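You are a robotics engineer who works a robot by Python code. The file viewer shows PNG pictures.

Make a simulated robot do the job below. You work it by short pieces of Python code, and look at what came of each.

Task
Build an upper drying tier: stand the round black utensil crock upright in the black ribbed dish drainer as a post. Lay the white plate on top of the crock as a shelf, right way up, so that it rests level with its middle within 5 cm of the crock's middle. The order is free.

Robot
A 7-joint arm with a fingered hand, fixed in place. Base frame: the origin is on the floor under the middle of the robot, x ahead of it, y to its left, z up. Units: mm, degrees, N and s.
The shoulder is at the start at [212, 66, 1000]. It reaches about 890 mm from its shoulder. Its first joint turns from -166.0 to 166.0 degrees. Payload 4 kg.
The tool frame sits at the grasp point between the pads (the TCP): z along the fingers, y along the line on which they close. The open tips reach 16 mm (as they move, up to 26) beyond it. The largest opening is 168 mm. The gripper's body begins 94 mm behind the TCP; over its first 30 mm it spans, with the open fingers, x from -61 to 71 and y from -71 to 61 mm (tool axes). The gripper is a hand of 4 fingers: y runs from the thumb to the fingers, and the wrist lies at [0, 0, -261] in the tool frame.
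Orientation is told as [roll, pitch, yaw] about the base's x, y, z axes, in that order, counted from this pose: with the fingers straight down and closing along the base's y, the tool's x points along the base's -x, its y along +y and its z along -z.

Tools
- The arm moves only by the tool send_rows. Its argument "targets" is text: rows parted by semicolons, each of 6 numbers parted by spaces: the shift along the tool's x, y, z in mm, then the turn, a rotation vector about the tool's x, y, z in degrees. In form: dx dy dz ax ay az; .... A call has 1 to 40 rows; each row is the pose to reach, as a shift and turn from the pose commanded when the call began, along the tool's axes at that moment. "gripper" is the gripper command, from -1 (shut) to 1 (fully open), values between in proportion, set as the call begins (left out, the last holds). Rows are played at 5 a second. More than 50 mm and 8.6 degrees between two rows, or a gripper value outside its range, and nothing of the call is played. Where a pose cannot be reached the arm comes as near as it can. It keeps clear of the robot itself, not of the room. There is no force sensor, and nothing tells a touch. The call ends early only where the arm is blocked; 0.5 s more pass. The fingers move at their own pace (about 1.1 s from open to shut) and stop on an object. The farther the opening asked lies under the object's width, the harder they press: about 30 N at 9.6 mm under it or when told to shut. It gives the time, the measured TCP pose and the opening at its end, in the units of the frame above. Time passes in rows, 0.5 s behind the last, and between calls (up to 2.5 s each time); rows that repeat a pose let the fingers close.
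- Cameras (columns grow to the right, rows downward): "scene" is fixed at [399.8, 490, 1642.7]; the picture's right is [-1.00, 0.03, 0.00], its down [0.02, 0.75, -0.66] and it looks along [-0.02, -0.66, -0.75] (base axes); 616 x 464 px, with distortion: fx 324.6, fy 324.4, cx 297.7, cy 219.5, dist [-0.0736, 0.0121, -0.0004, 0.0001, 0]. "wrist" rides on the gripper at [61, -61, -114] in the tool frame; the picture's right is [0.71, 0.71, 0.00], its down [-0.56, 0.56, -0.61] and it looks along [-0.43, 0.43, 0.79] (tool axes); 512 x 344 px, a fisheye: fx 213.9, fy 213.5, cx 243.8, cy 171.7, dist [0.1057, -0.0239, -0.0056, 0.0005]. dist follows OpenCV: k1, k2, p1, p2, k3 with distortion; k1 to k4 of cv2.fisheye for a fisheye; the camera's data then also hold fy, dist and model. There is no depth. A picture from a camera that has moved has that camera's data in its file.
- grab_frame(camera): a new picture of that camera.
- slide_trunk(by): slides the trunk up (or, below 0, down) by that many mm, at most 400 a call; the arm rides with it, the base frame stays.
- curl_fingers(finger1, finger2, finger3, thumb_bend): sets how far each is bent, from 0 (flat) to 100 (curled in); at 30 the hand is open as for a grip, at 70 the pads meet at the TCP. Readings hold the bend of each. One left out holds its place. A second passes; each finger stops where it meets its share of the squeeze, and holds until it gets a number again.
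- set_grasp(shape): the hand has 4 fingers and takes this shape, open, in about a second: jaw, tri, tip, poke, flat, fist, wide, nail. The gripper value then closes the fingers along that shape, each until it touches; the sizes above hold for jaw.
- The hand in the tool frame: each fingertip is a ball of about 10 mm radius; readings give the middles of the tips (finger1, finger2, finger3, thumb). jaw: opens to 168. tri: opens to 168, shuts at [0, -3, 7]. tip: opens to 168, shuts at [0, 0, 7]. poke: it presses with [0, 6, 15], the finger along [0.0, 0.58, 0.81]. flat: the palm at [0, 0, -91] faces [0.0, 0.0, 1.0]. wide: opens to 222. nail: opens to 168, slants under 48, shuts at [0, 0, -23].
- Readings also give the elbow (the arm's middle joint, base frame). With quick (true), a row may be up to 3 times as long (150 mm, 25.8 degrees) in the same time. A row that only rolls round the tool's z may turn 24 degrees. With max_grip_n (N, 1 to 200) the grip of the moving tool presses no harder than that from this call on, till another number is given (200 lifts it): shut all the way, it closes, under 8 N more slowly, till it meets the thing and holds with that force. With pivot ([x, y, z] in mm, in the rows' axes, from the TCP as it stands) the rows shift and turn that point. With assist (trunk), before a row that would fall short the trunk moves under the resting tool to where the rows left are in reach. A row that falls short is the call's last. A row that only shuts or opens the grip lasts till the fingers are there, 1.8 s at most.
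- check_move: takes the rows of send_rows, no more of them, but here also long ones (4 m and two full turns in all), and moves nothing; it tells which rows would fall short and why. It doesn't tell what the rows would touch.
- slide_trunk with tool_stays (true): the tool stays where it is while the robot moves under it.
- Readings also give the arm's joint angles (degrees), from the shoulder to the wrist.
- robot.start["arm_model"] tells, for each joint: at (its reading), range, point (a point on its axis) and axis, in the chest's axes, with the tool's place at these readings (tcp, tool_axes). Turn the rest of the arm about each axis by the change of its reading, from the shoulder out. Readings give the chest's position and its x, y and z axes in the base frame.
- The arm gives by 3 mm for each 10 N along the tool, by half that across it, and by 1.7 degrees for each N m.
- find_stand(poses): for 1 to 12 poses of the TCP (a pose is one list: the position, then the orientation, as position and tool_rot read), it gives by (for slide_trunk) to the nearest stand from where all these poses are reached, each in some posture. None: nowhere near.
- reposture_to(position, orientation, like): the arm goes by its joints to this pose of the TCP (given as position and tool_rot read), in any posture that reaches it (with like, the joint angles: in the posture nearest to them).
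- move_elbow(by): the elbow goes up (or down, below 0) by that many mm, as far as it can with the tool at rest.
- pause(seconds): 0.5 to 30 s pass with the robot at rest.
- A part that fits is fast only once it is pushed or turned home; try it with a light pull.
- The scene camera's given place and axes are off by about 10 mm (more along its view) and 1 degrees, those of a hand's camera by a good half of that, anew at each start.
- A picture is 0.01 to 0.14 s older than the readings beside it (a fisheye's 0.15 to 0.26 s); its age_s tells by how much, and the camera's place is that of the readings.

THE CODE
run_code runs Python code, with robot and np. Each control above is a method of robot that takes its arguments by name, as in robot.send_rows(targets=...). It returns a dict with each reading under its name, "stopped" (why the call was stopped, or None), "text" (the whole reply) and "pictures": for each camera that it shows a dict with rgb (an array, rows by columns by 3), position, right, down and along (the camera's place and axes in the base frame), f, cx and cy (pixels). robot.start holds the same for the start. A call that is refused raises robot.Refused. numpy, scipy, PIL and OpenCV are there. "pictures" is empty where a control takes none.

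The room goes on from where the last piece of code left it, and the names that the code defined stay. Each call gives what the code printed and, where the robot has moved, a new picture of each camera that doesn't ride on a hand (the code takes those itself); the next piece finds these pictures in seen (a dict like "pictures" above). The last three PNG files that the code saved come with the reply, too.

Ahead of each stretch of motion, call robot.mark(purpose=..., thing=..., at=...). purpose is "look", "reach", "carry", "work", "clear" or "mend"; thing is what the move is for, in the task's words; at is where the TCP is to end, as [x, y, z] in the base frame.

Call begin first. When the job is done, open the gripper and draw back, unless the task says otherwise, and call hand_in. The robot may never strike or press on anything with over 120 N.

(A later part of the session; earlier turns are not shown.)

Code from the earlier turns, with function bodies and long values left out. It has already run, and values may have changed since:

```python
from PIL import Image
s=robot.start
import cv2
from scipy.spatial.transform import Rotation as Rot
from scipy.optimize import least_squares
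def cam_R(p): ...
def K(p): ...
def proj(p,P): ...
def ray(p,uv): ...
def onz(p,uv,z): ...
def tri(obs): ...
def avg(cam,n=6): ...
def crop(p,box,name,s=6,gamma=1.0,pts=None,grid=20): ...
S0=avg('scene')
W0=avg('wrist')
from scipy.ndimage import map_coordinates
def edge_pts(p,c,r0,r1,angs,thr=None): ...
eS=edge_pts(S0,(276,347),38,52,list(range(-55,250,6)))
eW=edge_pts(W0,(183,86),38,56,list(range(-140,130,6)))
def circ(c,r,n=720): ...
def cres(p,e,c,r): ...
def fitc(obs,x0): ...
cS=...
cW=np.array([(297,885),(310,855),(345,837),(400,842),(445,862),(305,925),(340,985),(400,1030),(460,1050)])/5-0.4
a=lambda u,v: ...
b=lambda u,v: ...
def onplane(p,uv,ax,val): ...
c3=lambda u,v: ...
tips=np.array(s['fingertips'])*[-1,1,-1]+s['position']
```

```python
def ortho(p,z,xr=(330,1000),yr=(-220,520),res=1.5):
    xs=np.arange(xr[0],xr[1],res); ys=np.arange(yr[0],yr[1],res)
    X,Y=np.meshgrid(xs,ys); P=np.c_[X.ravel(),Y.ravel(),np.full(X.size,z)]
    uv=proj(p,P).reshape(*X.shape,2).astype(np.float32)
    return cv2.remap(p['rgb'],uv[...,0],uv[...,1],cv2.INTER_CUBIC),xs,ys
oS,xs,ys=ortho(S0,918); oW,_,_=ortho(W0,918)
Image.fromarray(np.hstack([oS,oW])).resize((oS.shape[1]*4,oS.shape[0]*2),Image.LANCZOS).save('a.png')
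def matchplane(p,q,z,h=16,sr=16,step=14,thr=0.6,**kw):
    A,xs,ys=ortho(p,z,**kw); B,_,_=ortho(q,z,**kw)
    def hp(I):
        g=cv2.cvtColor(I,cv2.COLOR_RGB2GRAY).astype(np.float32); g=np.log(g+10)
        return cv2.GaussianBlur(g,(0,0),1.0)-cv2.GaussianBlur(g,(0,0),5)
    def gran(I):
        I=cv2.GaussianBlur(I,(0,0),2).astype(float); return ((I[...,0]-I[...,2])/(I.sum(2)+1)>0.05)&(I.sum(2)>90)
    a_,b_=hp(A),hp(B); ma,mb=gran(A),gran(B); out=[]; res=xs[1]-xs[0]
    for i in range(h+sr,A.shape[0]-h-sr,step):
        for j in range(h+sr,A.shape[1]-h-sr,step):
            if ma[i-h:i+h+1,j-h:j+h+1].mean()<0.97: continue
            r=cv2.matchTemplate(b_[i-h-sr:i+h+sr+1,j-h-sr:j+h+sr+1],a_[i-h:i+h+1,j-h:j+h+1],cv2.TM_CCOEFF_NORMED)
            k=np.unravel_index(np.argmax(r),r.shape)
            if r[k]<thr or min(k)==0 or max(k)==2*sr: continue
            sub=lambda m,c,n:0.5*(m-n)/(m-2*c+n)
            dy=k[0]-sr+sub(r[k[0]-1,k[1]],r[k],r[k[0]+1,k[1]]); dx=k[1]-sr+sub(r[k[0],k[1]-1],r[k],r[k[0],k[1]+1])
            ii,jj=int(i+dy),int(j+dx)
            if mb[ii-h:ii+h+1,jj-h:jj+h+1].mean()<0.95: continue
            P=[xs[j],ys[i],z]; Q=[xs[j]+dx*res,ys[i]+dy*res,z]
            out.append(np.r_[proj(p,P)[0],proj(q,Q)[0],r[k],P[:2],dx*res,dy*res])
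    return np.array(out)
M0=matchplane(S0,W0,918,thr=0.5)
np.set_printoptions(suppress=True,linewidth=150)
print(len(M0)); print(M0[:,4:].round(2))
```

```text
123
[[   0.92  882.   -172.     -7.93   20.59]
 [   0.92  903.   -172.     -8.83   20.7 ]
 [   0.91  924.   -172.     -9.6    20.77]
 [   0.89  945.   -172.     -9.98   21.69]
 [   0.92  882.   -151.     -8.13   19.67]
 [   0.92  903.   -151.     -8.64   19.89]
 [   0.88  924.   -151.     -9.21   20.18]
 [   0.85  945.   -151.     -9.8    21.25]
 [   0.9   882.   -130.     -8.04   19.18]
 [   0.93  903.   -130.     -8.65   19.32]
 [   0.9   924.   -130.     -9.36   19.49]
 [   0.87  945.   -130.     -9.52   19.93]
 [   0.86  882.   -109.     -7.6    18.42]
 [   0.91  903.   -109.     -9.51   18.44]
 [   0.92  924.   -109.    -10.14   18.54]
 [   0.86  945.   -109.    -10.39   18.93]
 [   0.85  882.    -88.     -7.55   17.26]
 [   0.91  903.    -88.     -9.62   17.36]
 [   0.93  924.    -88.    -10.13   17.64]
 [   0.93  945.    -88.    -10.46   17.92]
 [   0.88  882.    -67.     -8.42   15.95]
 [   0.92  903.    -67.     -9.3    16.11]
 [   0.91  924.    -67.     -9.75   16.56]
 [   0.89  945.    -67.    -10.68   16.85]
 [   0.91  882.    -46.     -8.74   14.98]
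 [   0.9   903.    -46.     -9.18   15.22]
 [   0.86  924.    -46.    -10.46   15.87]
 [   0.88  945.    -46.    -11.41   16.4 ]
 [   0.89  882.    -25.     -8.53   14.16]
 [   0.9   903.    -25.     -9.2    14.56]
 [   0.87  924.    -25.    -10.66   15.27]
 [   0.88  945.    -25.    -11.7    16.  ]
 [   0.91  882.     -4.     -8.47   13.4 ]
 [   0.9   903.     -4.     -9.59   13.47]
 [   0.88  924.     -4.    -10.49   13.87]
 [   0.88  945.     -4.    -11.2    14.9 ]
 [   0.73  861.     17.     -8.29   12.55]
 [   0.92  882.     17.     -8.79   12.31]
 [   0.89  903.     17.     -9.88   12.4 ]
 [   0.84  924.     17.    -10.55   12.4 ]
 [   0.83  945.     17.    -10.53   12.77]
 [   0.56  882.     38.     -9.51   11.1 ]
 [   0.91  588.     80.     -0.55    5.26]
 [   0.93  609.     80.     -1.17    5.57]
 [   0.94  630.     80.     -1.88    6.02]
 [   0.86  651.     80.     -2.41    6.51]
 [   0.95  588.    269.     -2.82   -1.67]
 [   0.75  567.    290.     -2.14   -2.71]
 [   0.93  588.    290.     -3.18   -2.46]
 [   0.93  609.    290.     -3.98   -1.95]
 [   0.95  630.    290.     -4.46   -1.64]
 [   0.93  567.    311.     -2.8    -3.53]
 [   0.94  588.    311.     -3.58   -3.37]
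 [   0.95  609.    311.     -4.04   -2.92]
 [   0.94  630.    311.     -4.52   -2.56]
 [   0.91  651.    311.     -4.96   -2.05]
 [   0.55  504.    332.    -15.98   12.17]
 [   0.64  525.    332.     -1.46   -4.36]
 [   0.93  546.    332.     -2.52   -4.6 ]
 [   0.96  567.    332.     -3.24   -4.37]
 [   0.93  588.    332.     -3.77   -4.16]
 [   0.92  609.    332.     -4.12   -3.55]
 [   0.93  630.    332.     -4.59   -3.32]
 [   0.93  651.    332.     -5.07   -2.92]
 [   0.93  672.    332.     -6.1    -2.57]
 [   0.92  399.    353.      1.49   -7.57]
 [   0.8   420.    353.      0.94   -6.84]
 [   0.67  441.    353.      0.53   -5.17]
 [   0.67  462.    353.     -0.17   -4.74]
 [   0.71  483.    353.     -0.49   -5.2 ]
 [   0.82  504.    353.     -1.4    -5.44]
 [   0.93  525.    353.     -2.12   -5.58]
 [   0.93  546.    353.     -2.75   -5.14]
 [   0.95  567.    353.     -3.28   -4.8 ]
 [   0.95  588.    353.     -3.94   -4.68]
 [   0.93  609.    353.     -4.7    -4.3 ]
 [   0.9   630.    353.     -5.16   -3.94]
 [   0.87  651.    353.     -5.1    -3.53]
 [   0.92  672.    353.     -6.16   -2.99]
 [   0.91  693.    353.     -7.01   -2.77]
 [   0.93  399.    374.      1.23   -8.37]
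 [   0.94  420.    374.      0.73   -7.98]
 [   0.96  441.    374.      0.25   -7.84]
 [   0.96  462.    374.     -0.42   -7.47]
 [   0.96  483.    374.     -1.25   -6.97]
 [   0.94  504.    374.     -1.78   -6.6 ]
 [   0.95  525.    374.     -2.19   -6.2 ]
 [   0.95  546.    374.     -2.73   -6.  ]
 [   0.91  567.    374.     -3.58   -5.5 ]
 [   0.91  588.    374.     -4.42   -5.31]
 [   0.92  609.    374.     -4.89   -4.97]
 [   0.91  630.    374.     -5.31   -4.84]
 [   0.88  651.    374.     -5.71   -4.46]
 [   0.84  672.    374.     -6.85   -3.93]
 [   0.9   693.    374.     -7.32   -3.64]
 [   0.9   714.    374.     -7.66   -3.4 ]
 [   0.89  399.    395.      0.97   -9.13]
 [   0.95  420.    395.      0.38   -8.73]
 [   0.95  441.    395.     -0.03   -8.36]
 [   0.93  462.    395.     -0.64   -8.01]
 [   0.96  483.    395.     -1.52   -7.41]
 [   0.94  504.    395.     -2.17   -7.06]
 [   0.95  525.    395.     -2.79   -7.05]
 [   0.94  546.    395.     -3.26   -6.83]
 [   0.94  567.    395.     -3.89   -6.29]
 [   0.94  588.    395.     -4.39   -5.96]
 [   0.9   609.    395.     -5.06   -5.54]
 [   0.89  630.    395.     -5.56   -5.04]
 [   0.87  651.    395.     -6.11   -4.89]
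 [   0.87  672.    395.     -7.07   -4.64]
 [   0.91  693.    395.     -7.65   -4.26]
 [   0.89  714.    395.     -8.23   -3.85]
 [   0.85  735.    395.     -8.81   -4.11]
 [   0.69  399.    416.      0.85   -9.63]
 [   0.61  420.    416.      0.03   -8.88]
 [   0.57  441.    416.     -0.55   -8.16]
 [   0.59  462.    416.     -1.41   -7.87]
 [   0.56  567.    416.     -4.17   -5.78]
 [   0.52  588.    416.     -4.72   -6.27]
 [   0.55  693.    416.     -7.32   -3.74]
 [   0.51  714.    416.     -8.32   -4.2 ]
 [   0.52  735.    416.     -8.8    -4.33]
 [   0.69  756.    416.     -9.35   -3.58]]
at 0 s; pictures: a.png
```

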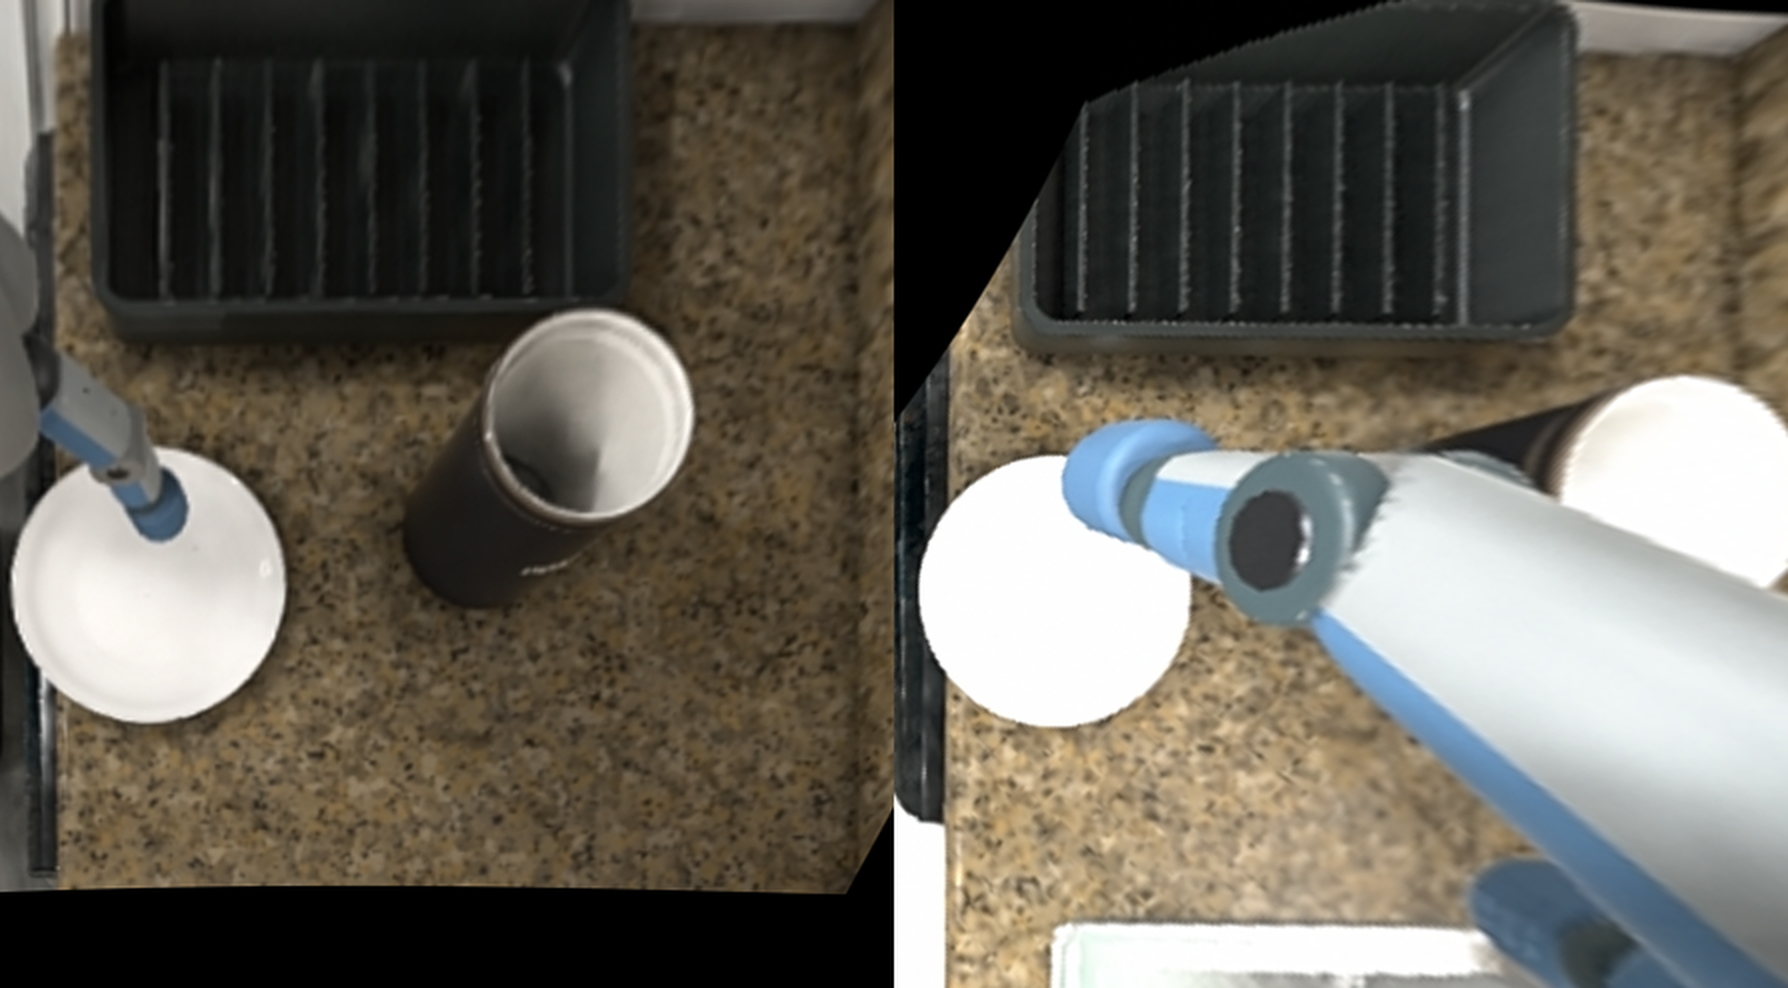

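```python
def blue_edge(p,c,r0,r1,angs):
    I=p['rgb'].astype(float); g=(I[...,2]-I[...,0])/(I.sum(2)+30); out=[]
    for a_ in angs:
        rs=np.arange(r0,r1,0.1); u=c[0]+rs*np.cos(np.radians(a_)); v=c[1]+rs*np.sin(np.radians(a_))
        val=map_coordinates(g,[v,u],order=1); d=val[10:]-val[:-10]; i=np.argmin(d)+5; out.append([u[i],v[i]])
    return np.array(out)
tS={2:blue_edge(S0,(273,321),4,13,range(50,180,12)),1:blue_edge(S0,(354,397),5,15,range(30,160,12)),0:blue_edge(S0,(415,316),4,13,range(20,150,12))}
tW={3:blue_edge(W0,(135,80),10,26,range(-140,-20,12)),0:blue_edge(W0,(360,79),10,26,range(-160,-40,12)),1:blue_edge(W0,(317,225),6,17,range(-150,-40,12)),2:blue_edge(W0,(179,225),6,17,range(-130,-20,12))}
def Rtool(rot): return Rot.from_euler('xyz',rot,degrees=True).as_matrix()@np.diag([-1.,1,-1])
def corr(p,d):
    q=dict(p); R=cam_R(p); q['position']=np.array(p['position'])+d[:3]@R
    R2=Rot.from_rotvec(np.radians(d[3:6])).as_matrix().T@R
    q['right'],q['down'],q['along']=R2; return q
good=M0[M0[:,4]>0.85]
pairs=[(S0,W0,good)]
tipobs=[(S0,s,tS),(W0,s,tW)]
def cc(p,x): return corr(p,x[0:6] if p['model']=='radial' else x[6:12])
def resid(x):
    r=[x[0:3]/[8,8,16],x[3:6]/0.8,x[6:9]/5,x[9:12]/0.5,[(x[13])/2,(x[14])/2,(x[15]-11)/2]]
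    for p,q,m in pairs:
        P=onz(cc(p,x),m[:,:2],x[12]); r.append(((proj(cc(q,x),P)-m[:,2:4])/0.6).ravel())
    for p,st,t in tipobs:
        pc=cc(p,x); R=Rtool(st['tool_rot'])
        for i,e in t.items():
            c=np.array(st['fingertips'][i],float); c[:2]*=1+x[13]/np.linalg.norm(c[:2]); c[2]+=x[14]
            C=np.array(st['position'])+R@c; d=ray(pc,e); v=C-pc['position']
            r.append((np.linalg.norm(np.cross(d,v),axis=1)-x[15])/1.5)
    return np.concatenate(r)
x0=np.zeros(16); x0[12]=918; x0[15]=11
sol=least_squares(resid,x0,loss='soft_l1'); X=sol.x
print(X.round(2)); print(np.sqrt(np.diag(np.linalg.inv(sol.jac.T@sol.jac))).round(2)); print(np.std(sol.fun[15:15+2*len(good)])*0.6,(sol.fun[15+2*len(good):]*1.5).round(1))
Sc,Wc=cc(S0,X),cc(W0,X)
eS2=np.delete(eS,[15,16,17],0)
print('plate',fitc([(Sc,eS2),(Wc,eW)],[450,200,930,105]))
print('crock',fitc([(Sc,cS),(Wc,cW)],[700,200,1080,60]))
print('drainer corner far/back inner floor',tri([(Sc,a(455,232)),(Wc,b(90,485))]))
print('drainer rim corner back near',tri([(Sc,a(277,520)),(Wc,b(280,745))]))
print('drainer rim corner front near',tri([(Sc,a(1150,517)),(Wc,b(545,100))]))
print('drainer rim corner back far',tri([(Sc,a(400,143)),(Wc,b(10,525))]))
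print('counter corner', tri([(Sc,a(55,190)),(Wc,b(33,700))]))
crop(S0,(250,290,440,420),'a.png',s=6,pts=list(tS.values()))
crop(W0,(100,40,400,250),'b.png',s=4,pts=list(tW.values()))
```

```text
[  2.69  -3.43  33.65  -0.48  -0.34  -0.58  -1.3   -6.19  -3.63   0.28  -0.11   0.28 914.33  -0.22  -0.05  11.44]
[2.9  3.65 7.95 0.31 0.31 0.21 0.79 1.73 3.1  0.24 0.23 0.16 7.6  1.73 1.93 0.81]
0.07079922147206515 [-0.6 -0.7 -0.5 -0.8 -0.6 -0.  -0.   0.1 -0.3 -0.1  0.2  2.   1.   0.2  0.1  0.3  0.1 -0.2  0.1 -0.1 -0.1  0.6 -1.  -1.  -0.7 -0.4 -0.2  0.6  0.9
  0.3  0.5  0.4  0.5  0.1  0.  -0.   0.1  0.1  0.8 -0.4  0.  -0.3 -0.1  0.1  0.2 -0.   0.1 -0.2 -0.1 -0.1 -0.2 -0.3  0.  -0.5 -0.6 -0.2 -0.  -0.7
 -0.   0.3  0.2  0.5  0.7  0.3 -0.2 -0.6  0.2 -0.3  0.4  0.4  0.3  0.2  0. ]
plate (array([436.21740819, 215.23130776, 935.10431944,  97.02157131]), np.float64(0.48016899797433726))
crock (array([ 675.82842671,  173.97493474, 1073.75510857,   58.79586091]), np.float64(0.9705794075923302))
drainer corner far/back inner floor (array([ 736.26548704, -148.06078948,  926.83312021]), [array([-0. ,  0.2]), array([-0.2, -0. ])])
drainer rim corner back near (array([754.08171205,  40.23820747, 966.95755088]), [array([-0.,  0.]), array([-0.,  0.])])
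drainer rim corner front near (array([404.53941736,  36.63479044, 962.77619752]), [array([-0.3, -0.7]), array([1. , 0.1])])
drainer rim corner back far (array([ 755.56311128, -167.92807466,  968.06624789]), [array([-0. ,  0.1]), array([-0.1, -0. ])])
counter corner (array([ 955.99850989, -189.93748275,  912.8587827 ]), [array([-0. ,  0.6]), array([-0.5, -0. ])])
at 0 s; pictures: a.png, b.png
```

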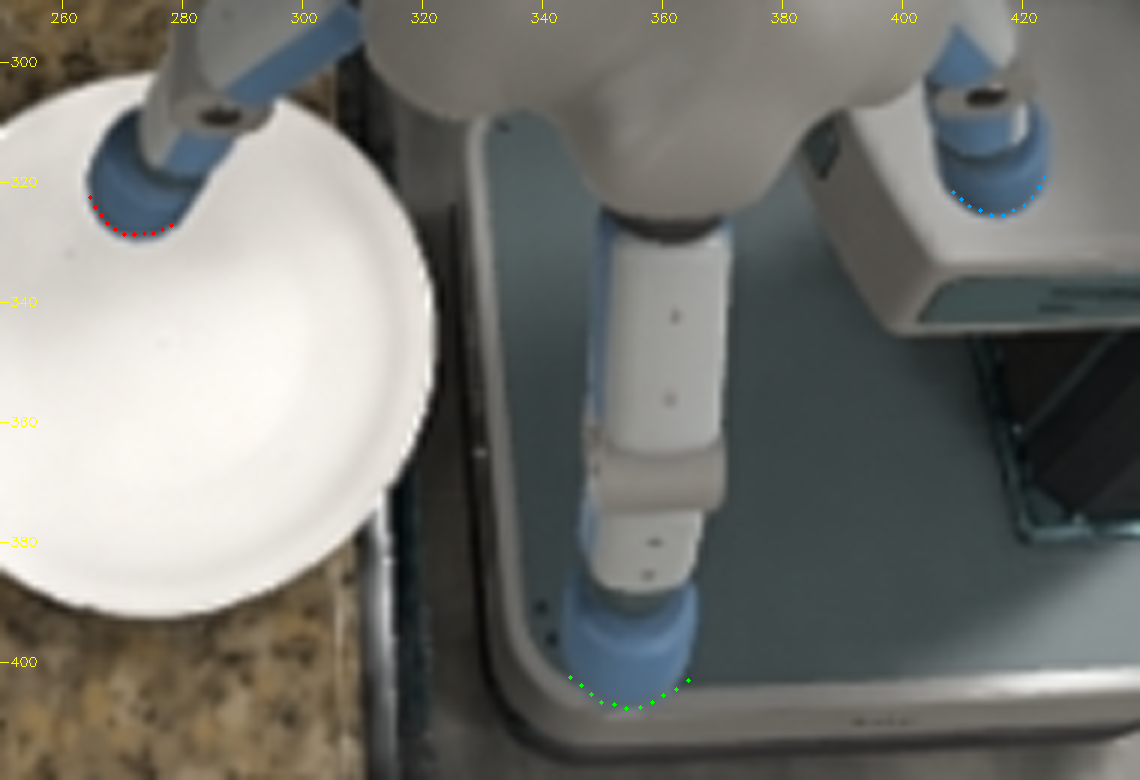

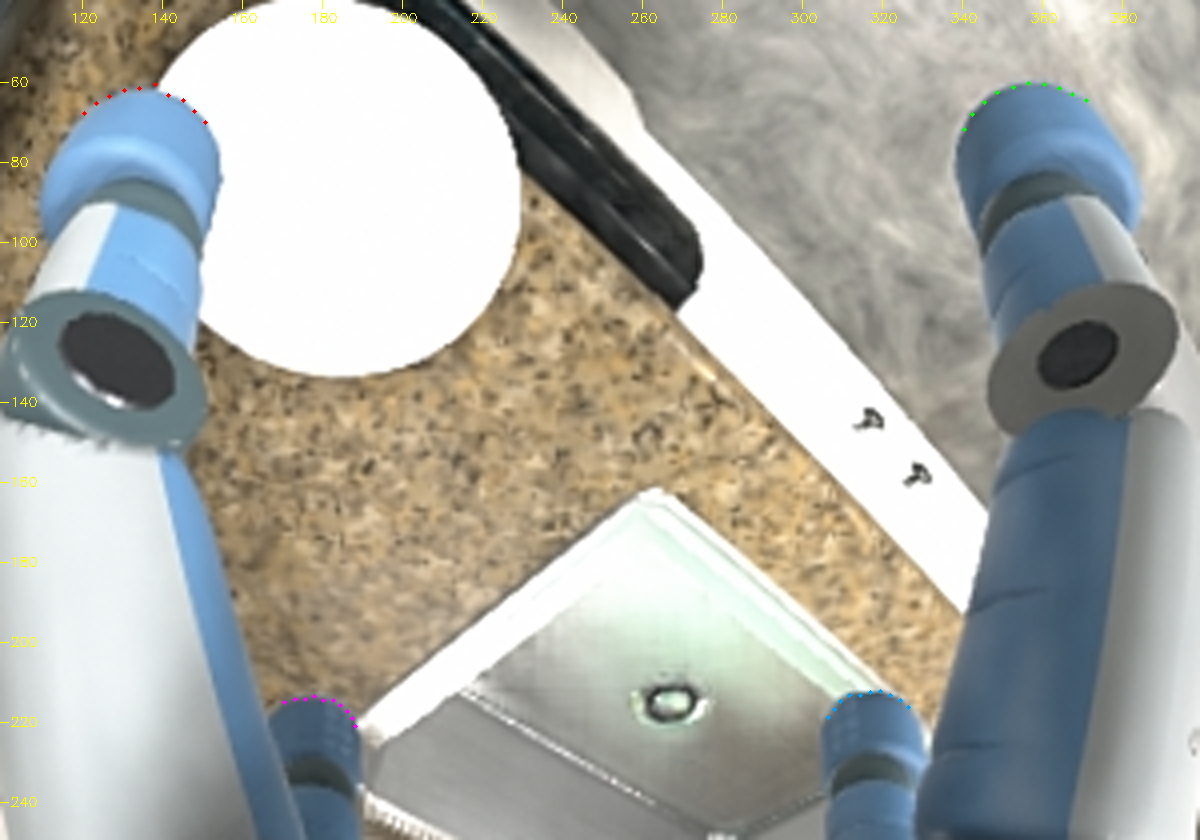

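```python
print('cab corner', onplane(Sc,[c3(462,168)],1,-190).round(), onplane(Sc,[c3(462,168)],1,-175).round())
print('wall line',onz(Sc,[c3(330,633),c3(400,633),c3(480,632),c3(900,630)],914.3).round())
for z in (1350,1370,1385): print(z,onz(Sc,[c3(462,168),c3(303,398),c3(283,432),c3(0,880)],z).round().tolist())
for xx in (630,645,660): print('knobs',xx,onplane(Sc,[c3(335,235),c3(225,372)],0,xx).round().tolist())
print('knob base',onplane(Sc,[c3(290,236),c3(172,373)],0,668).round().tolist())
print('finger3', onplane(Sc,[a(1042,840),a(1120,772),a(1260,610)],1,289.4).round())
print('finger2', onplane(Sc,[c3(1063,1190),c3(1078,1110),c3(1085,980)],0,331.8).round())
print('counter edge',onz(Sc,[c3(905,632),c3(915,850),c3(928,1200),c3(936,1380)],914.3).round())
# ribs
ribS=[a(1048,212),a(971,211),a(895,212),a(821,214),a(745,216),a(668,218),a(593,220),a(515,222)]
ribW=[None,b(197,63),b(167,130),b(145,203),b(125,272),b(108,335),b(95,398),b(85,455)]
ribW=[b(252,5)]+ribW[1:]
for u,v in zip(ribS,ribW): print(tri([(Sc,u),(Wc,v)]))
# crock base
bs=np.array([a(573,850),a(567,900),a(535,960),a(480,1010),a(410,1035),a(350,1025)])
print(onz(Sc,bs,914.3).round(), np.hypot(*(onz(Sc,bs,914.3)[:,:2]-[675.8,174]).T))
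crop(S0,(0,0,330,330),'a.png',s=4,gamma=0.8)
crop(S0,(100,255,210,365),'b.png',s=10,gamma=0.6,pts=[proj(Sc,circ([675.8,174,1073.7],59,40)),proj(Sc,circ([675.8,174,914.3],55,40))])
crop(S0,(135,190,305,285),'c.png',s=9,gamma=0.45)
```

```text
cab corner [[ 670. -190. 1365.]] [[ 664. -175. 1371.]]
wall line [[ 954. -193.  914.]
 [ 880. -192.  914.]
 [ 798. -192.  914.]
 [ 379. -189.  914.]]
1350 [[686.0, -228.0, 1350.0], [685.0, 52.0, 1350.0], [683.0, 81.0, 1350.0], [683.0, 321.0, 1350.0]]
1370 [[664.0, -177.0, 1370.0], [664.0, 83.0, 1370.0], [662.0, 109.0, 1370.0], [661.0, 331.0, 1370.0]]
1385 [[648.0, -138.0, 1385.0], [648.0, 106.0, 1385.0], [646.0, 131.0, 1385.0], [645.0, 339.0, 1385.0]]
knobs 630 [[630.0, 59.0, 1436.0], [630.0, 165.0, 1436.0]]
knobs 645 [[645.0, 33.0, 1424.0], [645.0, 146.0, 1424.0]]
knobs 660 [[660.0, 7.0, 1412.0], [660.0, 127.0, 1412.0]]
knob base [[668.0, 31.0, 1423.0], [668.0, 144.0, 1423.0]]
finger3 [[ 424.  289. 1223.]
 [ 407.  289. 1255.]
 [ 380.  289. 1319.]]
finger2 [[ 332.  383. 1226.]
 [ 332.  368. 1275.]
 [ 332.  339. 1316.]]
counter edge [[ 374. -186.  914.]
 [ 371.   58.  914.]
 [ 370.  322.  914.]
 [ 369.  423.  914.]]
(array([ 449.48391098, -122.42431526,  956.28441944]), [array([0.2, 2.4]), array([-2.9, -0.7])])
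(array([ 486.78497321, -139.88161215,  946.82351024]), [array([-0. ,  0.3]), array([-0.3, -0.1])])
(array([ 523.11321576, -145.44491867,  942.0959875 ]), [array([-0. , -0.1]), array([0.1, 0. ])])
(array([ 556.82501519, -140.74862822,  945.89402453]), [array([-0.,  0.]), array([-0., -0.])])
(array([ 591.83144547, -138.74843276,  947.43230566]), [array([-0., -0.]), array([0., 0.])])
(array([ 628.4179266 , -140.09783394,  945.64521821]), [array([-0. , -0.2]), array([0.2, 0. ])])
(array([ 662.51753239, -136.82154143,  948.21596351]), [array([-0. , -0.1]), array([0.1, 0. ])])
(array([ 700.14154091, -138.11410535,  945.73542027]), [array([-0. , -0.1]), array([0., 0.])])
[[625. 156. 914.]
 [624. 176. 914.]
 [632. 199. 914.]
 [648. 218. 914.]
 [672. 227. 914.]
 [695. 223. 914.]] [53.77503029 51.99161824 50.7293358  51.51781664 52.95866238 52.98731072]
at 0 s; pictures: a.png, b.png, c.png
```

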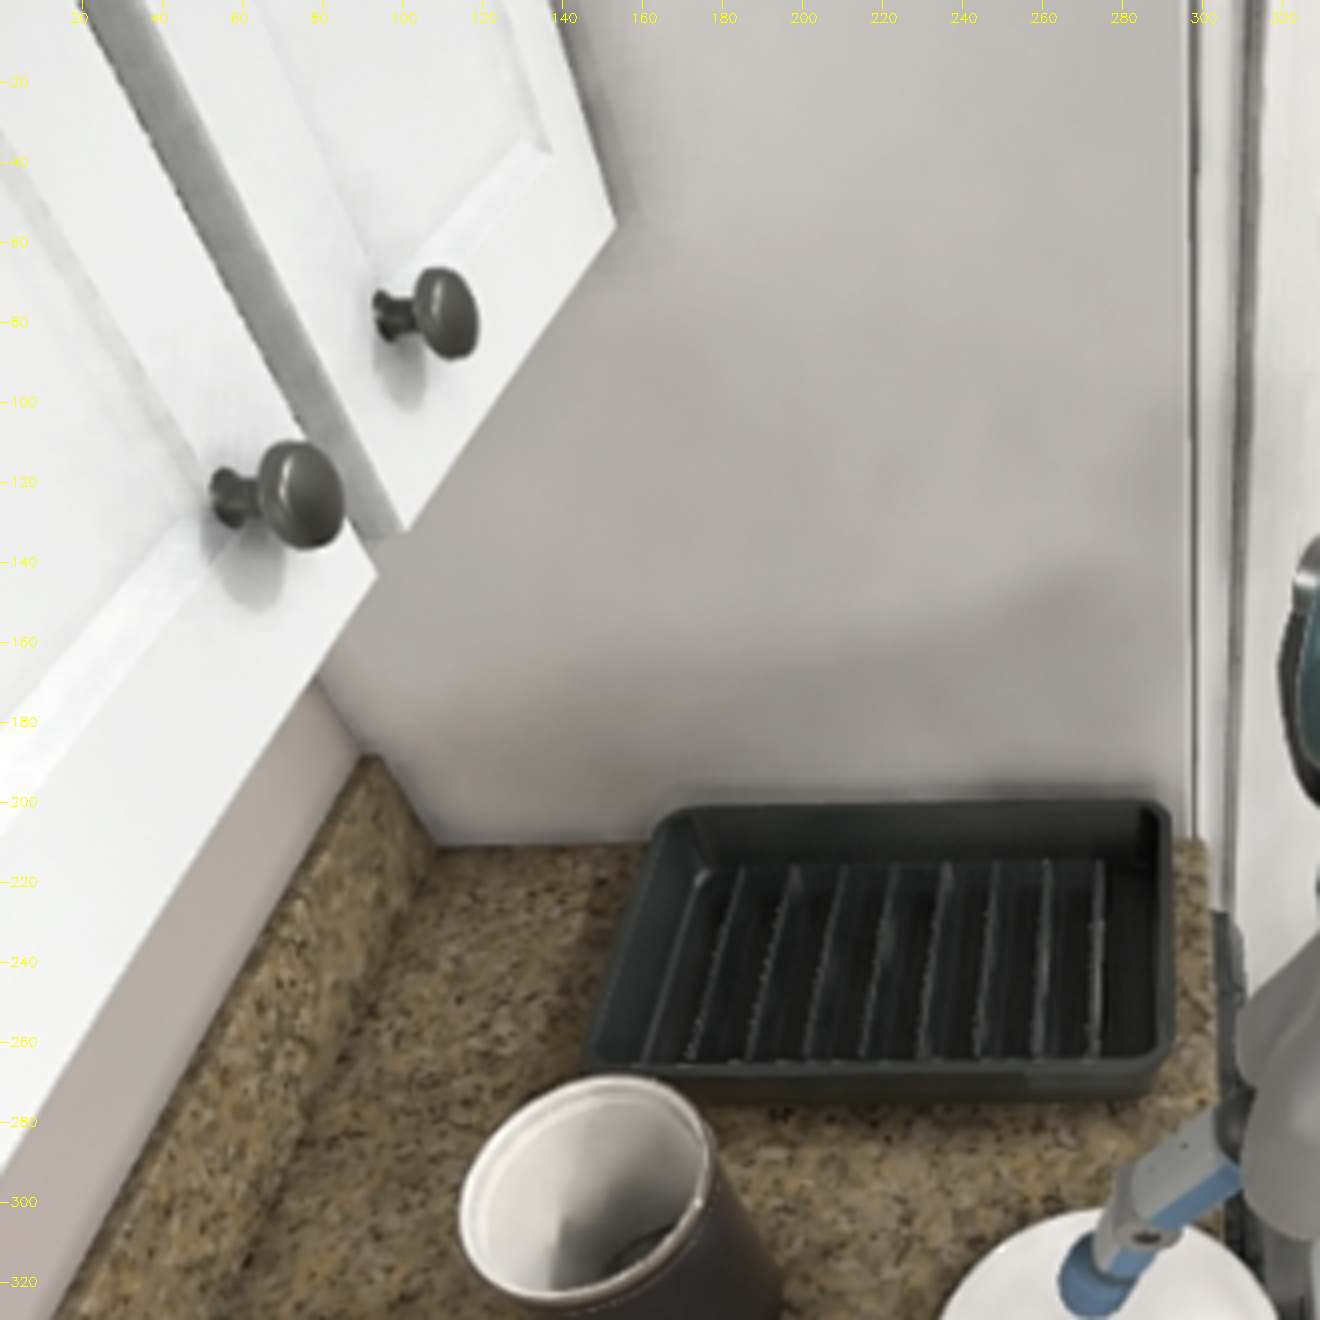

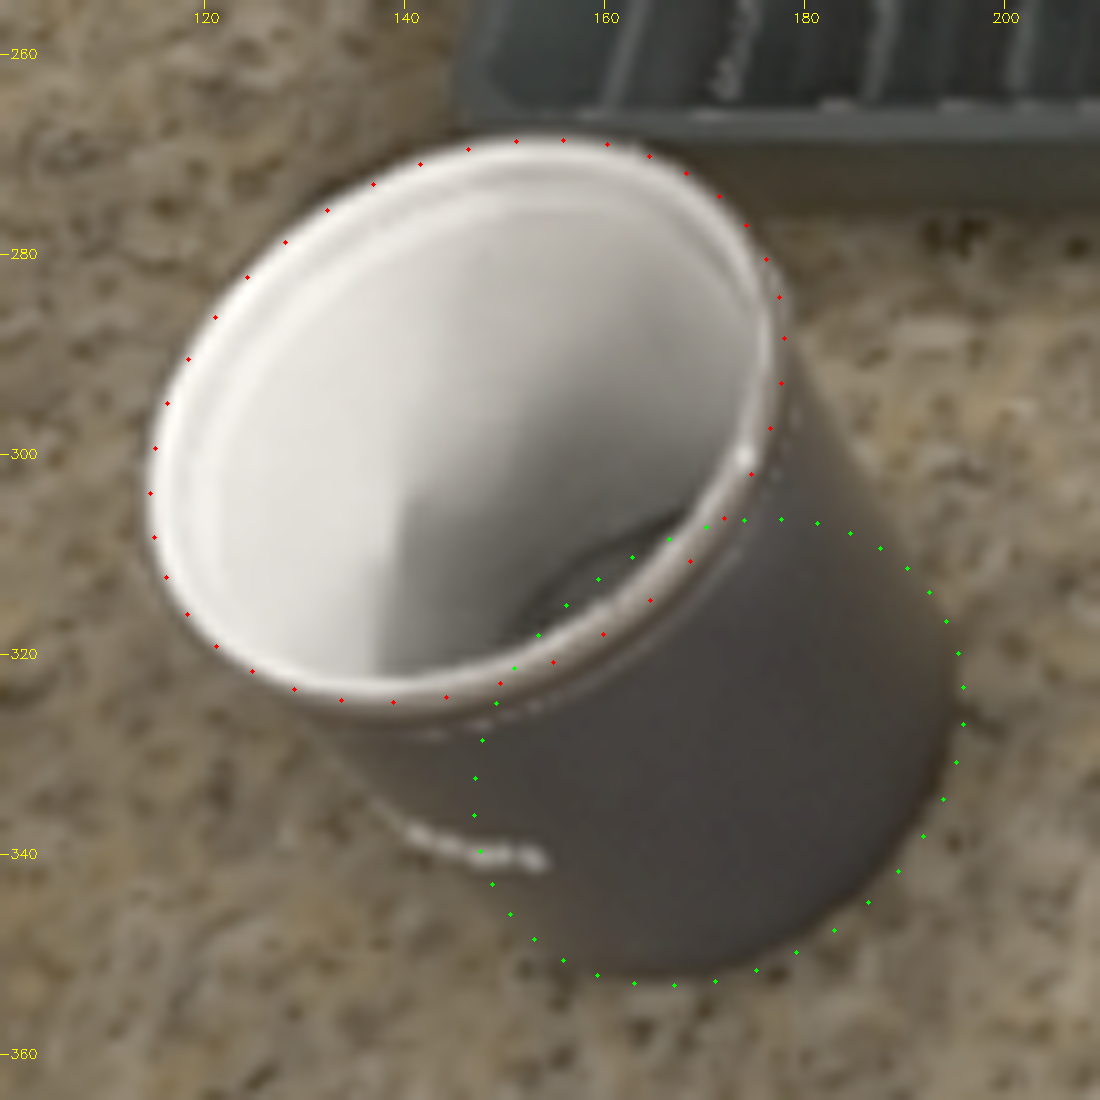

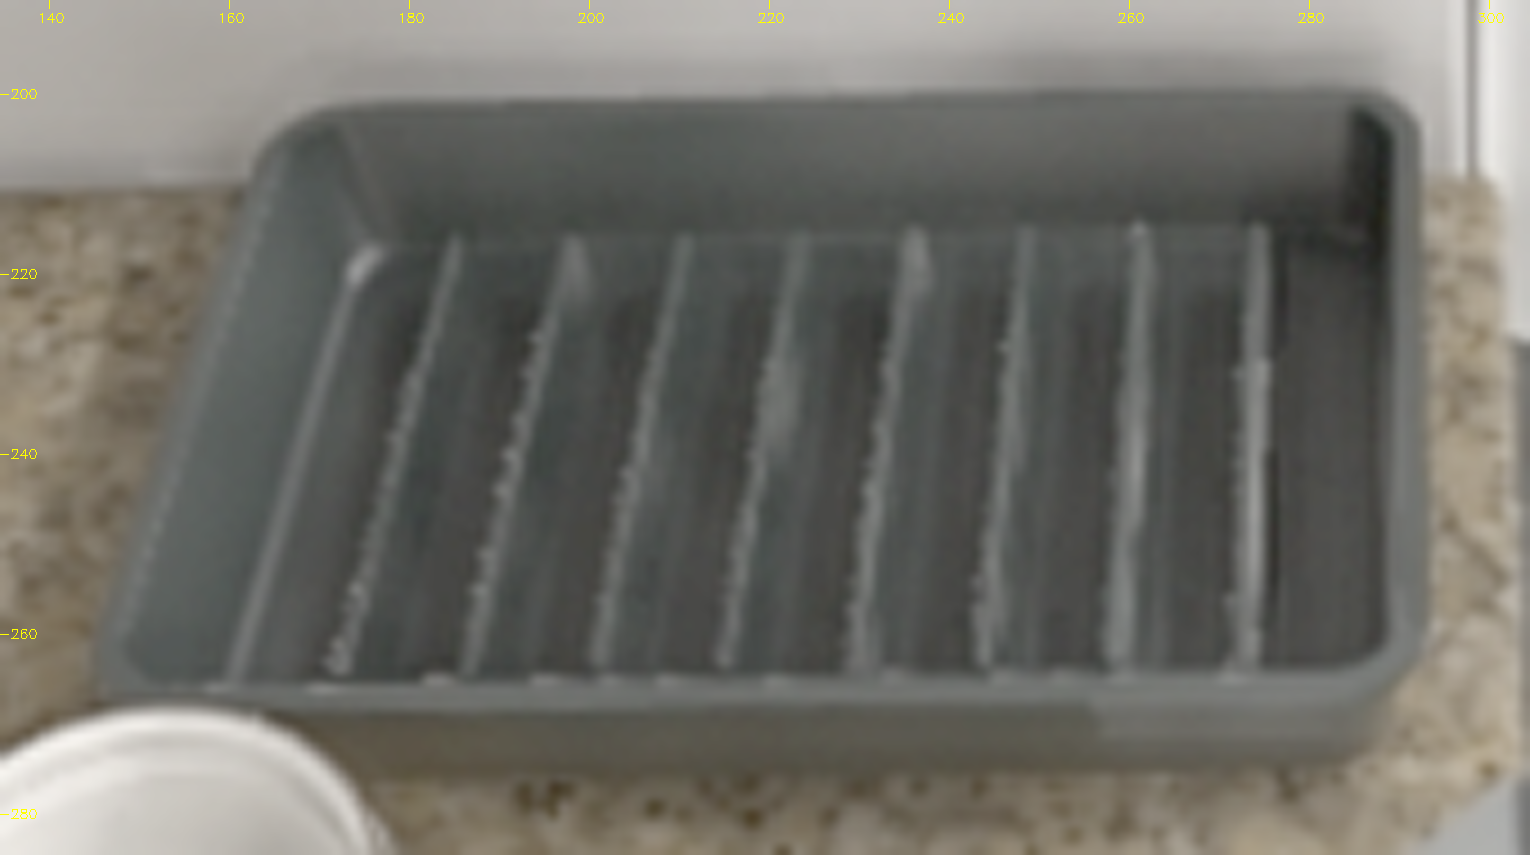

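```python
am=s['arm_model']; chest0=np.array(s['chest position'])
pts=np.array(am['point'])+chest0; axs=np.array(am['axis'])
Wr=pts[5]; print(pts)
def ring(c,ax,r,n=40):
    ax=ax/np.linalg.norm(ax); u=np.cross(ax,[0.3,0.2,1]); u/=np.linalg.norm(u); v=np.cross(ax,u); t=np.linspace(0,2*np.pi,n)[:,None]
    return c+r*(np.cos(t)*u+np.sin(t)*v)
crop(S0,(290,60,500,300),'a.png',s=5,pts=[proj(Sc,np.vstack([ring(Wr+axs[5]*d,axs[5],33) for d in (-33,33)])),proj(Sc,[pts[4]-axs[4]*d for d in range(0,101,10)]),proj(Sc,[Wr])])
def Rg(tilt,yaw): return Rot.from_euler('y',-tilt,degrees=True).as_matrix()@Rtool([0,0,yaw])
def eul(R): return Rot.from_matrix(R@np.diag([-1.,1,-1])).as_euler('xyz',degrees=True)
cmd={'p':np.array(s['position'],float),'R':Rtool(s['tool_rot'])}
def rows(poses,base=None):
    base=base or cmd; out=[]
    for p,R in poses:
        d=base['R'].T@(np.array(p)-base['p']); rv=Rot.from_matrix(base['R'].T@R).as_rotvec(degrees=True)
        out.append(' '.join('%.2f'%v for v in np.r_[d,rv]))
    return '; '.join(out)
print(Rg(15,-45)[:,2],eul(Rg(15,-45)))
plan=[([540,200,1150],Rg(22,-45)),([650,174,1110],Rg(20,-45)),([676,174,1055],Rg(15,-45)),([600,120,1125],Rg(15,-45)),([522,-62,1125],Rg(15,-45)),([522,-62,1087],Rg(15,-45)),([500,-50,1160],Rg(10,-45)),([436,215,1050],Rg(0,-45)),([436,215,925],Rg(0,-45)),([436,215,1150],Rg(0,-45)),([522,-62,1150],Rg(0,-45)),([522,-62,1115],Rg(0,-45))]
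print(robot.check_move(targets=rows(plan)))
```

```text
[[  59.7   -1.1  918.8]
 [ 211.9   65.1  998.8]
 [ 211.9   65.1 1078.6]
 [ 214.3   69.5 1343.3]
 [ 299.5  227.8 1460.3]
 [ 332.2  288.3 1490.1]
 [ 332.2  288.3 1420.1]]
[ 0.25881905  0.         -0.96592583] [ 10.72858312 -10.54529059 -45.9929728 ]
{'stopped': None, 'text': 'every row is in reach\nfingertips at the last pose, as now bent (base frame): [[457.0, 4.0, 1109.0], [588.0, 4.0, 1109.0], [588.0, -128.0, 1108.0], [457.0, -128.0, 1109.0]]', 'every row is in reach': '', 'fingertips at the last pose, as now bent (base frame)': [[457.0, 4.0, 1109.0], [588.0, 4.0, 1109.0], [588.0, -128.0, 1108.0], [457.0, -128.0, 1109.0]], 'pictures': {}}
at 0 s; pictures: scene, a.png
```

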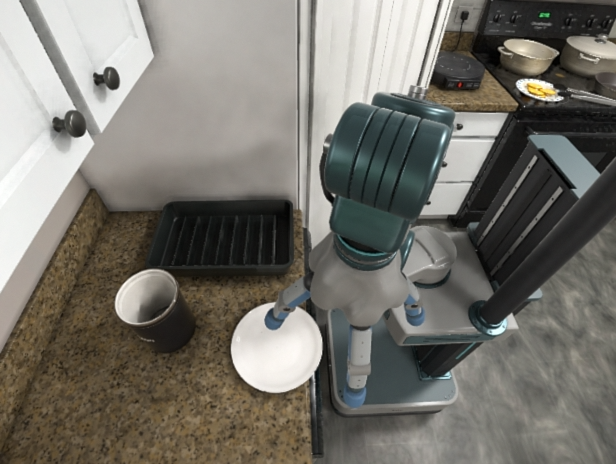

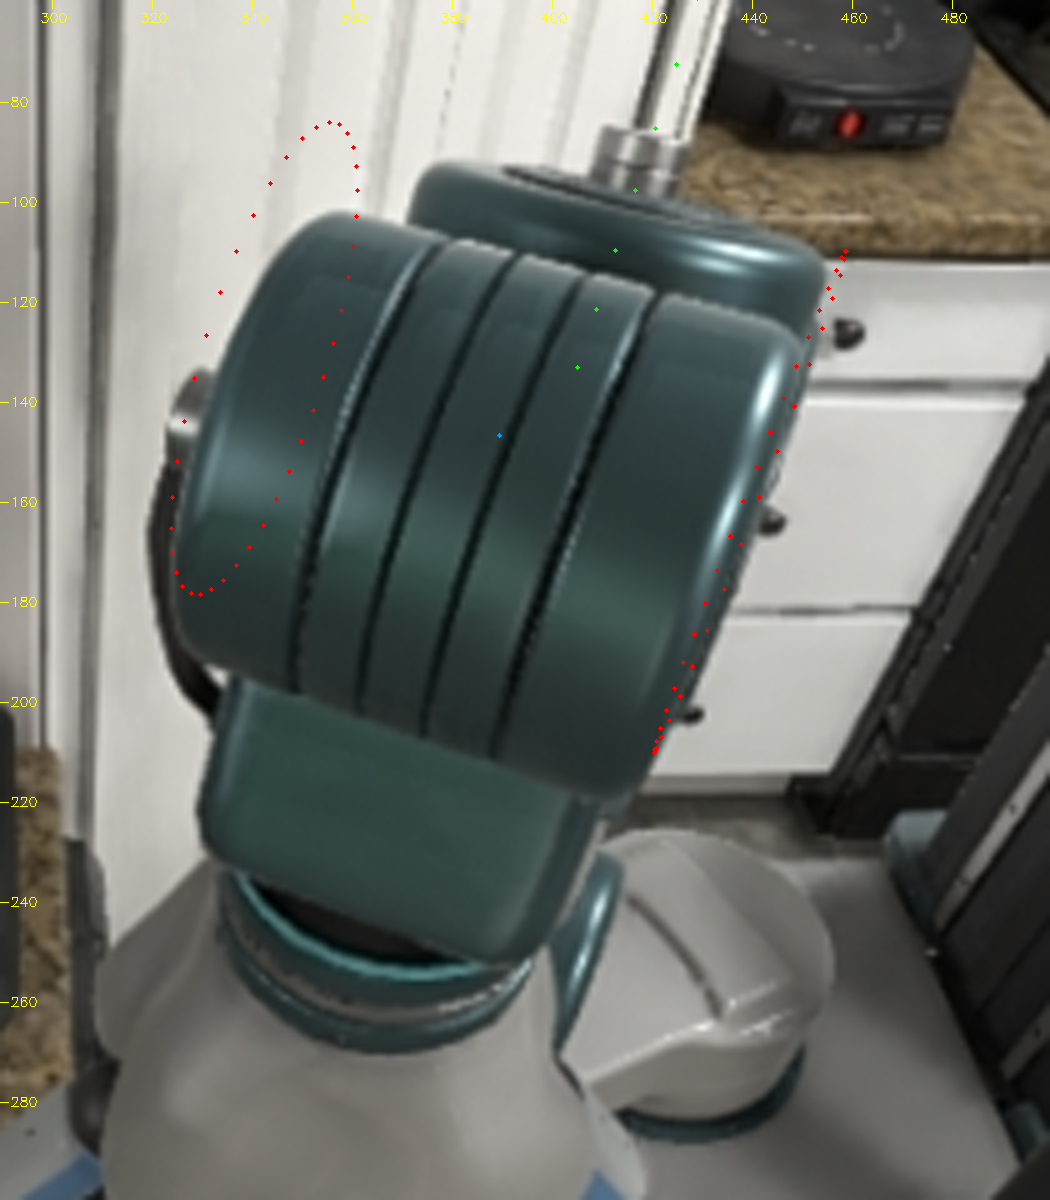

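```python
from scipy.interpolate import CubicSpline, PchipInterpolator
def path(keys,vmax=40,wmax=7,n=None,ease=True):
    # keys: [x,y,z,tilt,yaw]; the first is the present pose
    Kk=np.array(keys,float); w=np.array([1,1,1,vmax/wmax,vmax/wmax])
    d=np.r_[0,np.cumsum(np.linalg.norm(np.diff(Kk*w,axis=0),axis=1))]
    f=PchipInterpolator(d,Kk) if len(Kk)>2 else (lambda t:Kk[0]+np.outer(t/d[-1],Kk[1]-Kk[0]))
    n=n or max(2,int(np.ceil(d[-1]/vmax*1.33)))
    t=np.linspace(0,1,n+1); tt=np.linspace(0,1,1001); v=np.minimum(1,np.minimum(tt,1-tt)/0.25+0.08) if ease else np.ones_like(tt)
    S=np.r_[0,np.cumsum((v[1:]+v[:-1])/2)]; S/=S[-1]
    return f(np.interp(t,tt,S)[1:]*d[-1])
def P2(k): return (np.array(k[:3],float),Rg(k[3],k[4]))
def clearance(ks):
    o=[]
    for k in ks:
        p,R=P2(k); w=p-261*R[:,2]
        dc=np.hypot(max(0,660-w[0]),max(0,1360-w[2]))-40
        dk=min(np.linalg.norm(w-[642,y,1423]) for y in (31,144))-40-18
        o.append(min(dc,dk))
    return np.round(o)
cur=np.r_[s['position'],0,0]
def show(r):
    print({k:r[k] for k in ('stopped','clock','position','tool_rot','finger_gap','bend','fingertips','joint angles','elbow','chest position') if k in r})
def go(ks,**kw):
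    global cur,last
    r=robot.send_rows(targets=rows([P2(k) for k in ks]),**kw)
    cur=np.array(ks[-1],float); cmd['p'],cmd['R']=P2(cur); last=r; show(r)
    print('err',np.round(np.array(r['position'])-cmd['p'],1),Rot.from_matrix(Rtool(r['tool_rot'])@cmd['R'].T).as_rotvec(degrees=True).round(2)); 
    if r['stopped']: print(r['text'])
    return r
ks=path([cur,[500,215,1175,15,-27],[632,175,1112,23,-45]])
print(ks.round(0),clearance(ks)); print(robot.check_move(targets=rows([P2(k) for k in ks]))['text'])
robot.mark(purpose='reach',thing='round black utensil crock',at=[674,174,1053])
r1=go(ks)
S1=avg('scene'); W1=avg('wrist')
crop(W1,(0,0,512,344),'b.png',s=3,pts=[proj(cc(W1,X),circ([675.8,174,1073.7],59,40)),proj(cc(W1,X),circ([675.8,174,914.3],52,40))])
```

```text
[[ 337.  287. 1229.    1.   -1.]
 [ 348.  281. 1226.    2.   -3.]
 [ 366.  272. 1221.    4.   -6.]
 [ 389.  261. 1214.    6.  -10.]
 [ 414.  250. 1207.    8.  -14.]
 [ 438.  239. 1198.   10.  -18.]
 [ 463.  229. 1189.   12.  -22.]
 [ 489.  219. 1179.   14.  -25.]
 [ 514.  210. 1169.   16.  -29.]
 [ 540.  201. 1158.   18.  -33.]
 [ 567.  193. 1146.   19.  -36.]
 [ 593.  185. 1132.   21.  -40.]
 [ 613.  180. 1122.   22.  -43.]
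 [ 626.  176. 1115.   23.  -44.]
 [ 632.  175. 1112.   23.  -45.]] [286. 279. 266. 249. 230. 211. 192. 172. 152. 133. 114.  97.  86.  80.  78.]
every row is in reach
fingertips at the last pose, as now bent (base frame): [[575.0, 241.0, 1080.0], [696.0, 241.0, 1132.0], [696.0, 109.0, 1132.0], [575.0, 109.0, 1080.0]]
{'stopped': None, 'clock': 3.6, 'position': [633.1, 176.8, 1112.6], 'tool_rot': [16.5, -16.0, -47.0], 'finger_gap': 167.7, 'bend': [30.0, 30.0, 30.0, 30.0], 'fingertips': [[92.9, -0.8, 6.4], [-0.1, 92.9, 7.7], [-92.5, 0.4, 7.2], [-0.1, -92.8, 6.7]], 'joint angles': [30.5, -58.9, 46.7, 20.3, -76.2, 100.9, 57.2], 'elbow': [391.8, 16.9, 1231.1], 'chest position': [1.3, -0.6, 1077.2]}
err [1.1 1.8 0.6] [-0.11  0.17  0.31]
at 4 s; pictures: scene, b.png
```

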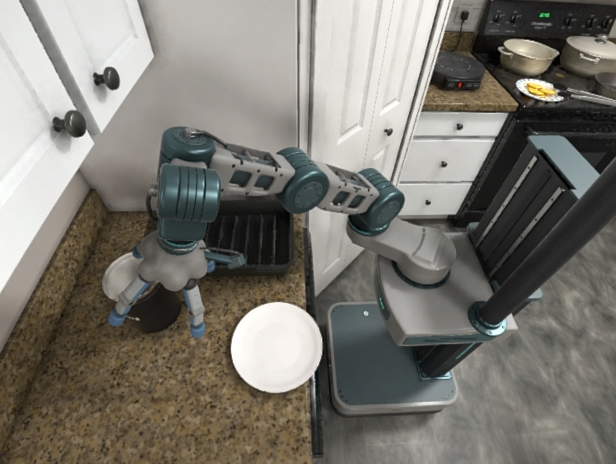

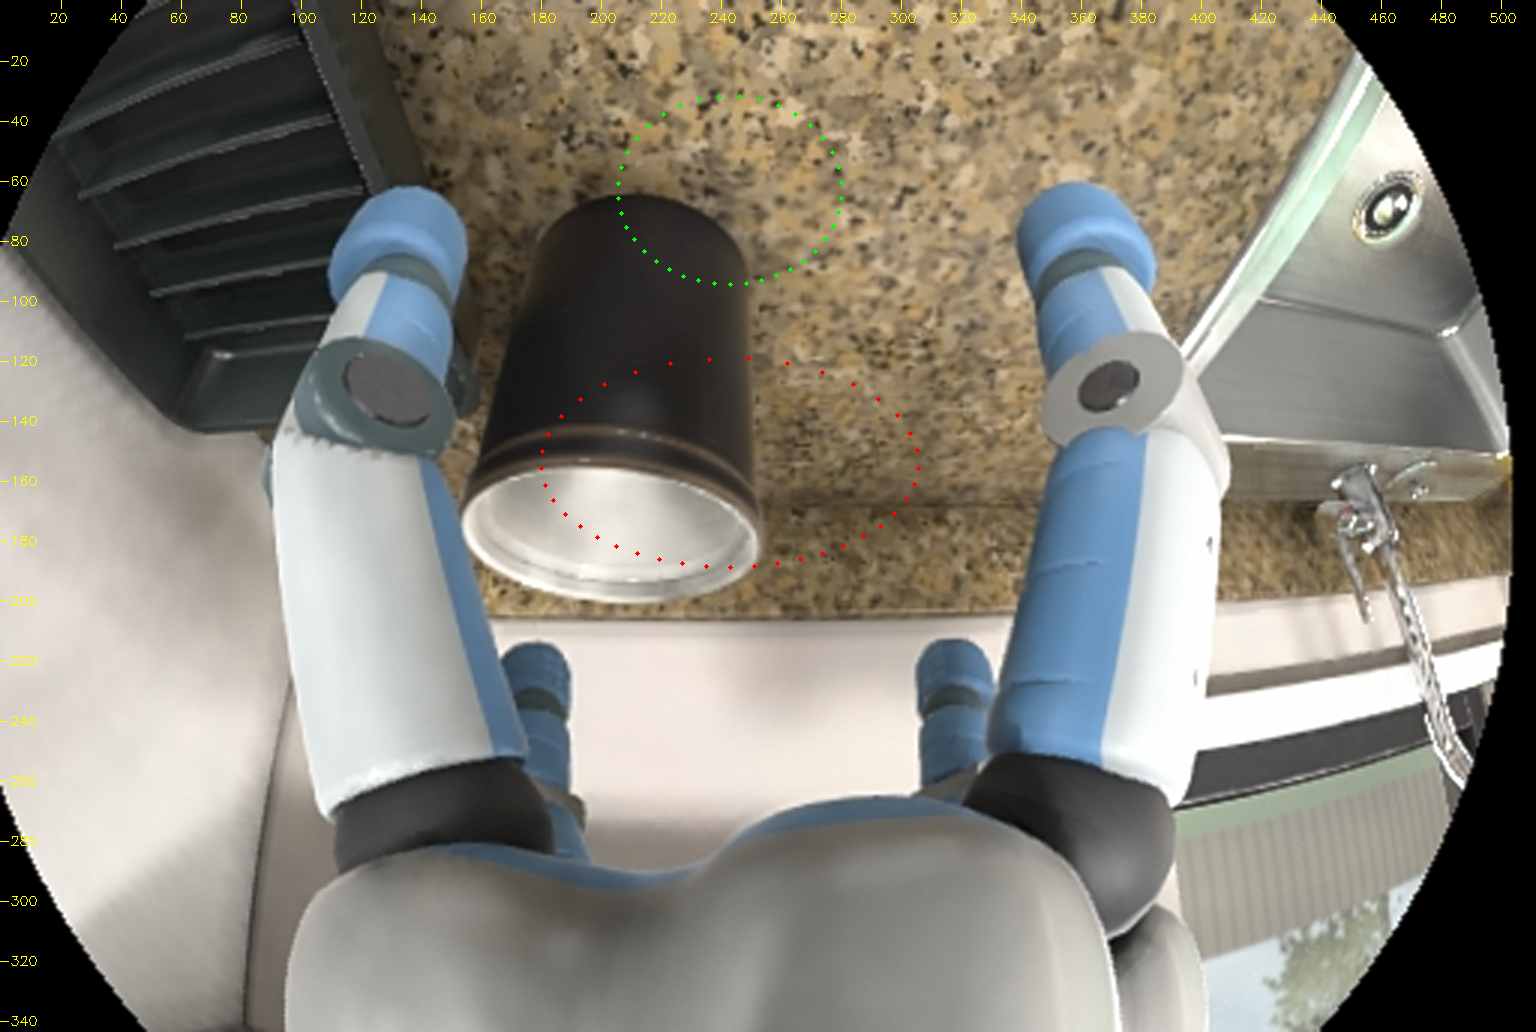

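```python
print(r1['text'])
crop(S0,(80,180,340,410),'a.png',s=5,gamma=0.7)
crop(S1,(80,180,340,410),'b.png',s=5,gamma=0.7,pts=[proj(Sc,circ([675.8,174,1073.7],59,40)),proj(Sc,circ([675.8,174,914.3],52,40))])
crop(W1,(130,40,290,220),'c.png',s=7,gamma=0.7)
print({k:v for k,v in W1.items() if k!='rgb'})
```

```text
clock: 3.6
position: [633.1, 176.8, 1112.6]
tool_rot: [16.5, -16.0, -47.0]
finger_gap: 167.7
shape: jaw
bend: [30.0, 30.0, 30.0, 30.0]
fingertips: [[92.9, -0.8, 6.4], [-0.1, 92.9, 7.7], [-92.5, 0.4, 7.2], [-0.1, -92.8, 6.7]]
joint angles: [30.5, -58.9, 46.7, 20.3, -76.2, 100.9, 57.2]
elbow: [391.8, 16.9, 1231.1]
joints allow a turn about the tool's z of: [140.0, -230.0]
trunk travel left (down, up): [-564.0, 26.0]
chest position: [1.3, -0.6, 1077.2]
chest axes: [[1.0, 0.0, 0.0], [0.0, 1.0, 0.0], [0.0, 0.0, 1.0]]
{'position': array([ 509.6,  175.8, 1185.1]), 'right': array([-0.0049,  1.    , -0.0003]), 'down': array([0.4879, 0.0027, 0.873 ]), 'along': array([ 0.8729,  0.0041, -0.4879]), 'f': 213.9, 'cx': 243.8, 'cy': 171.7, 'fy': 213.5, 'dist': array([ 0.1057, -0.0239, -0.0056,  0.0005]), 'model': 'fisheye', 'age_s': 0.227}
at 4 s; pictures: a.png, b.png, c.png
```

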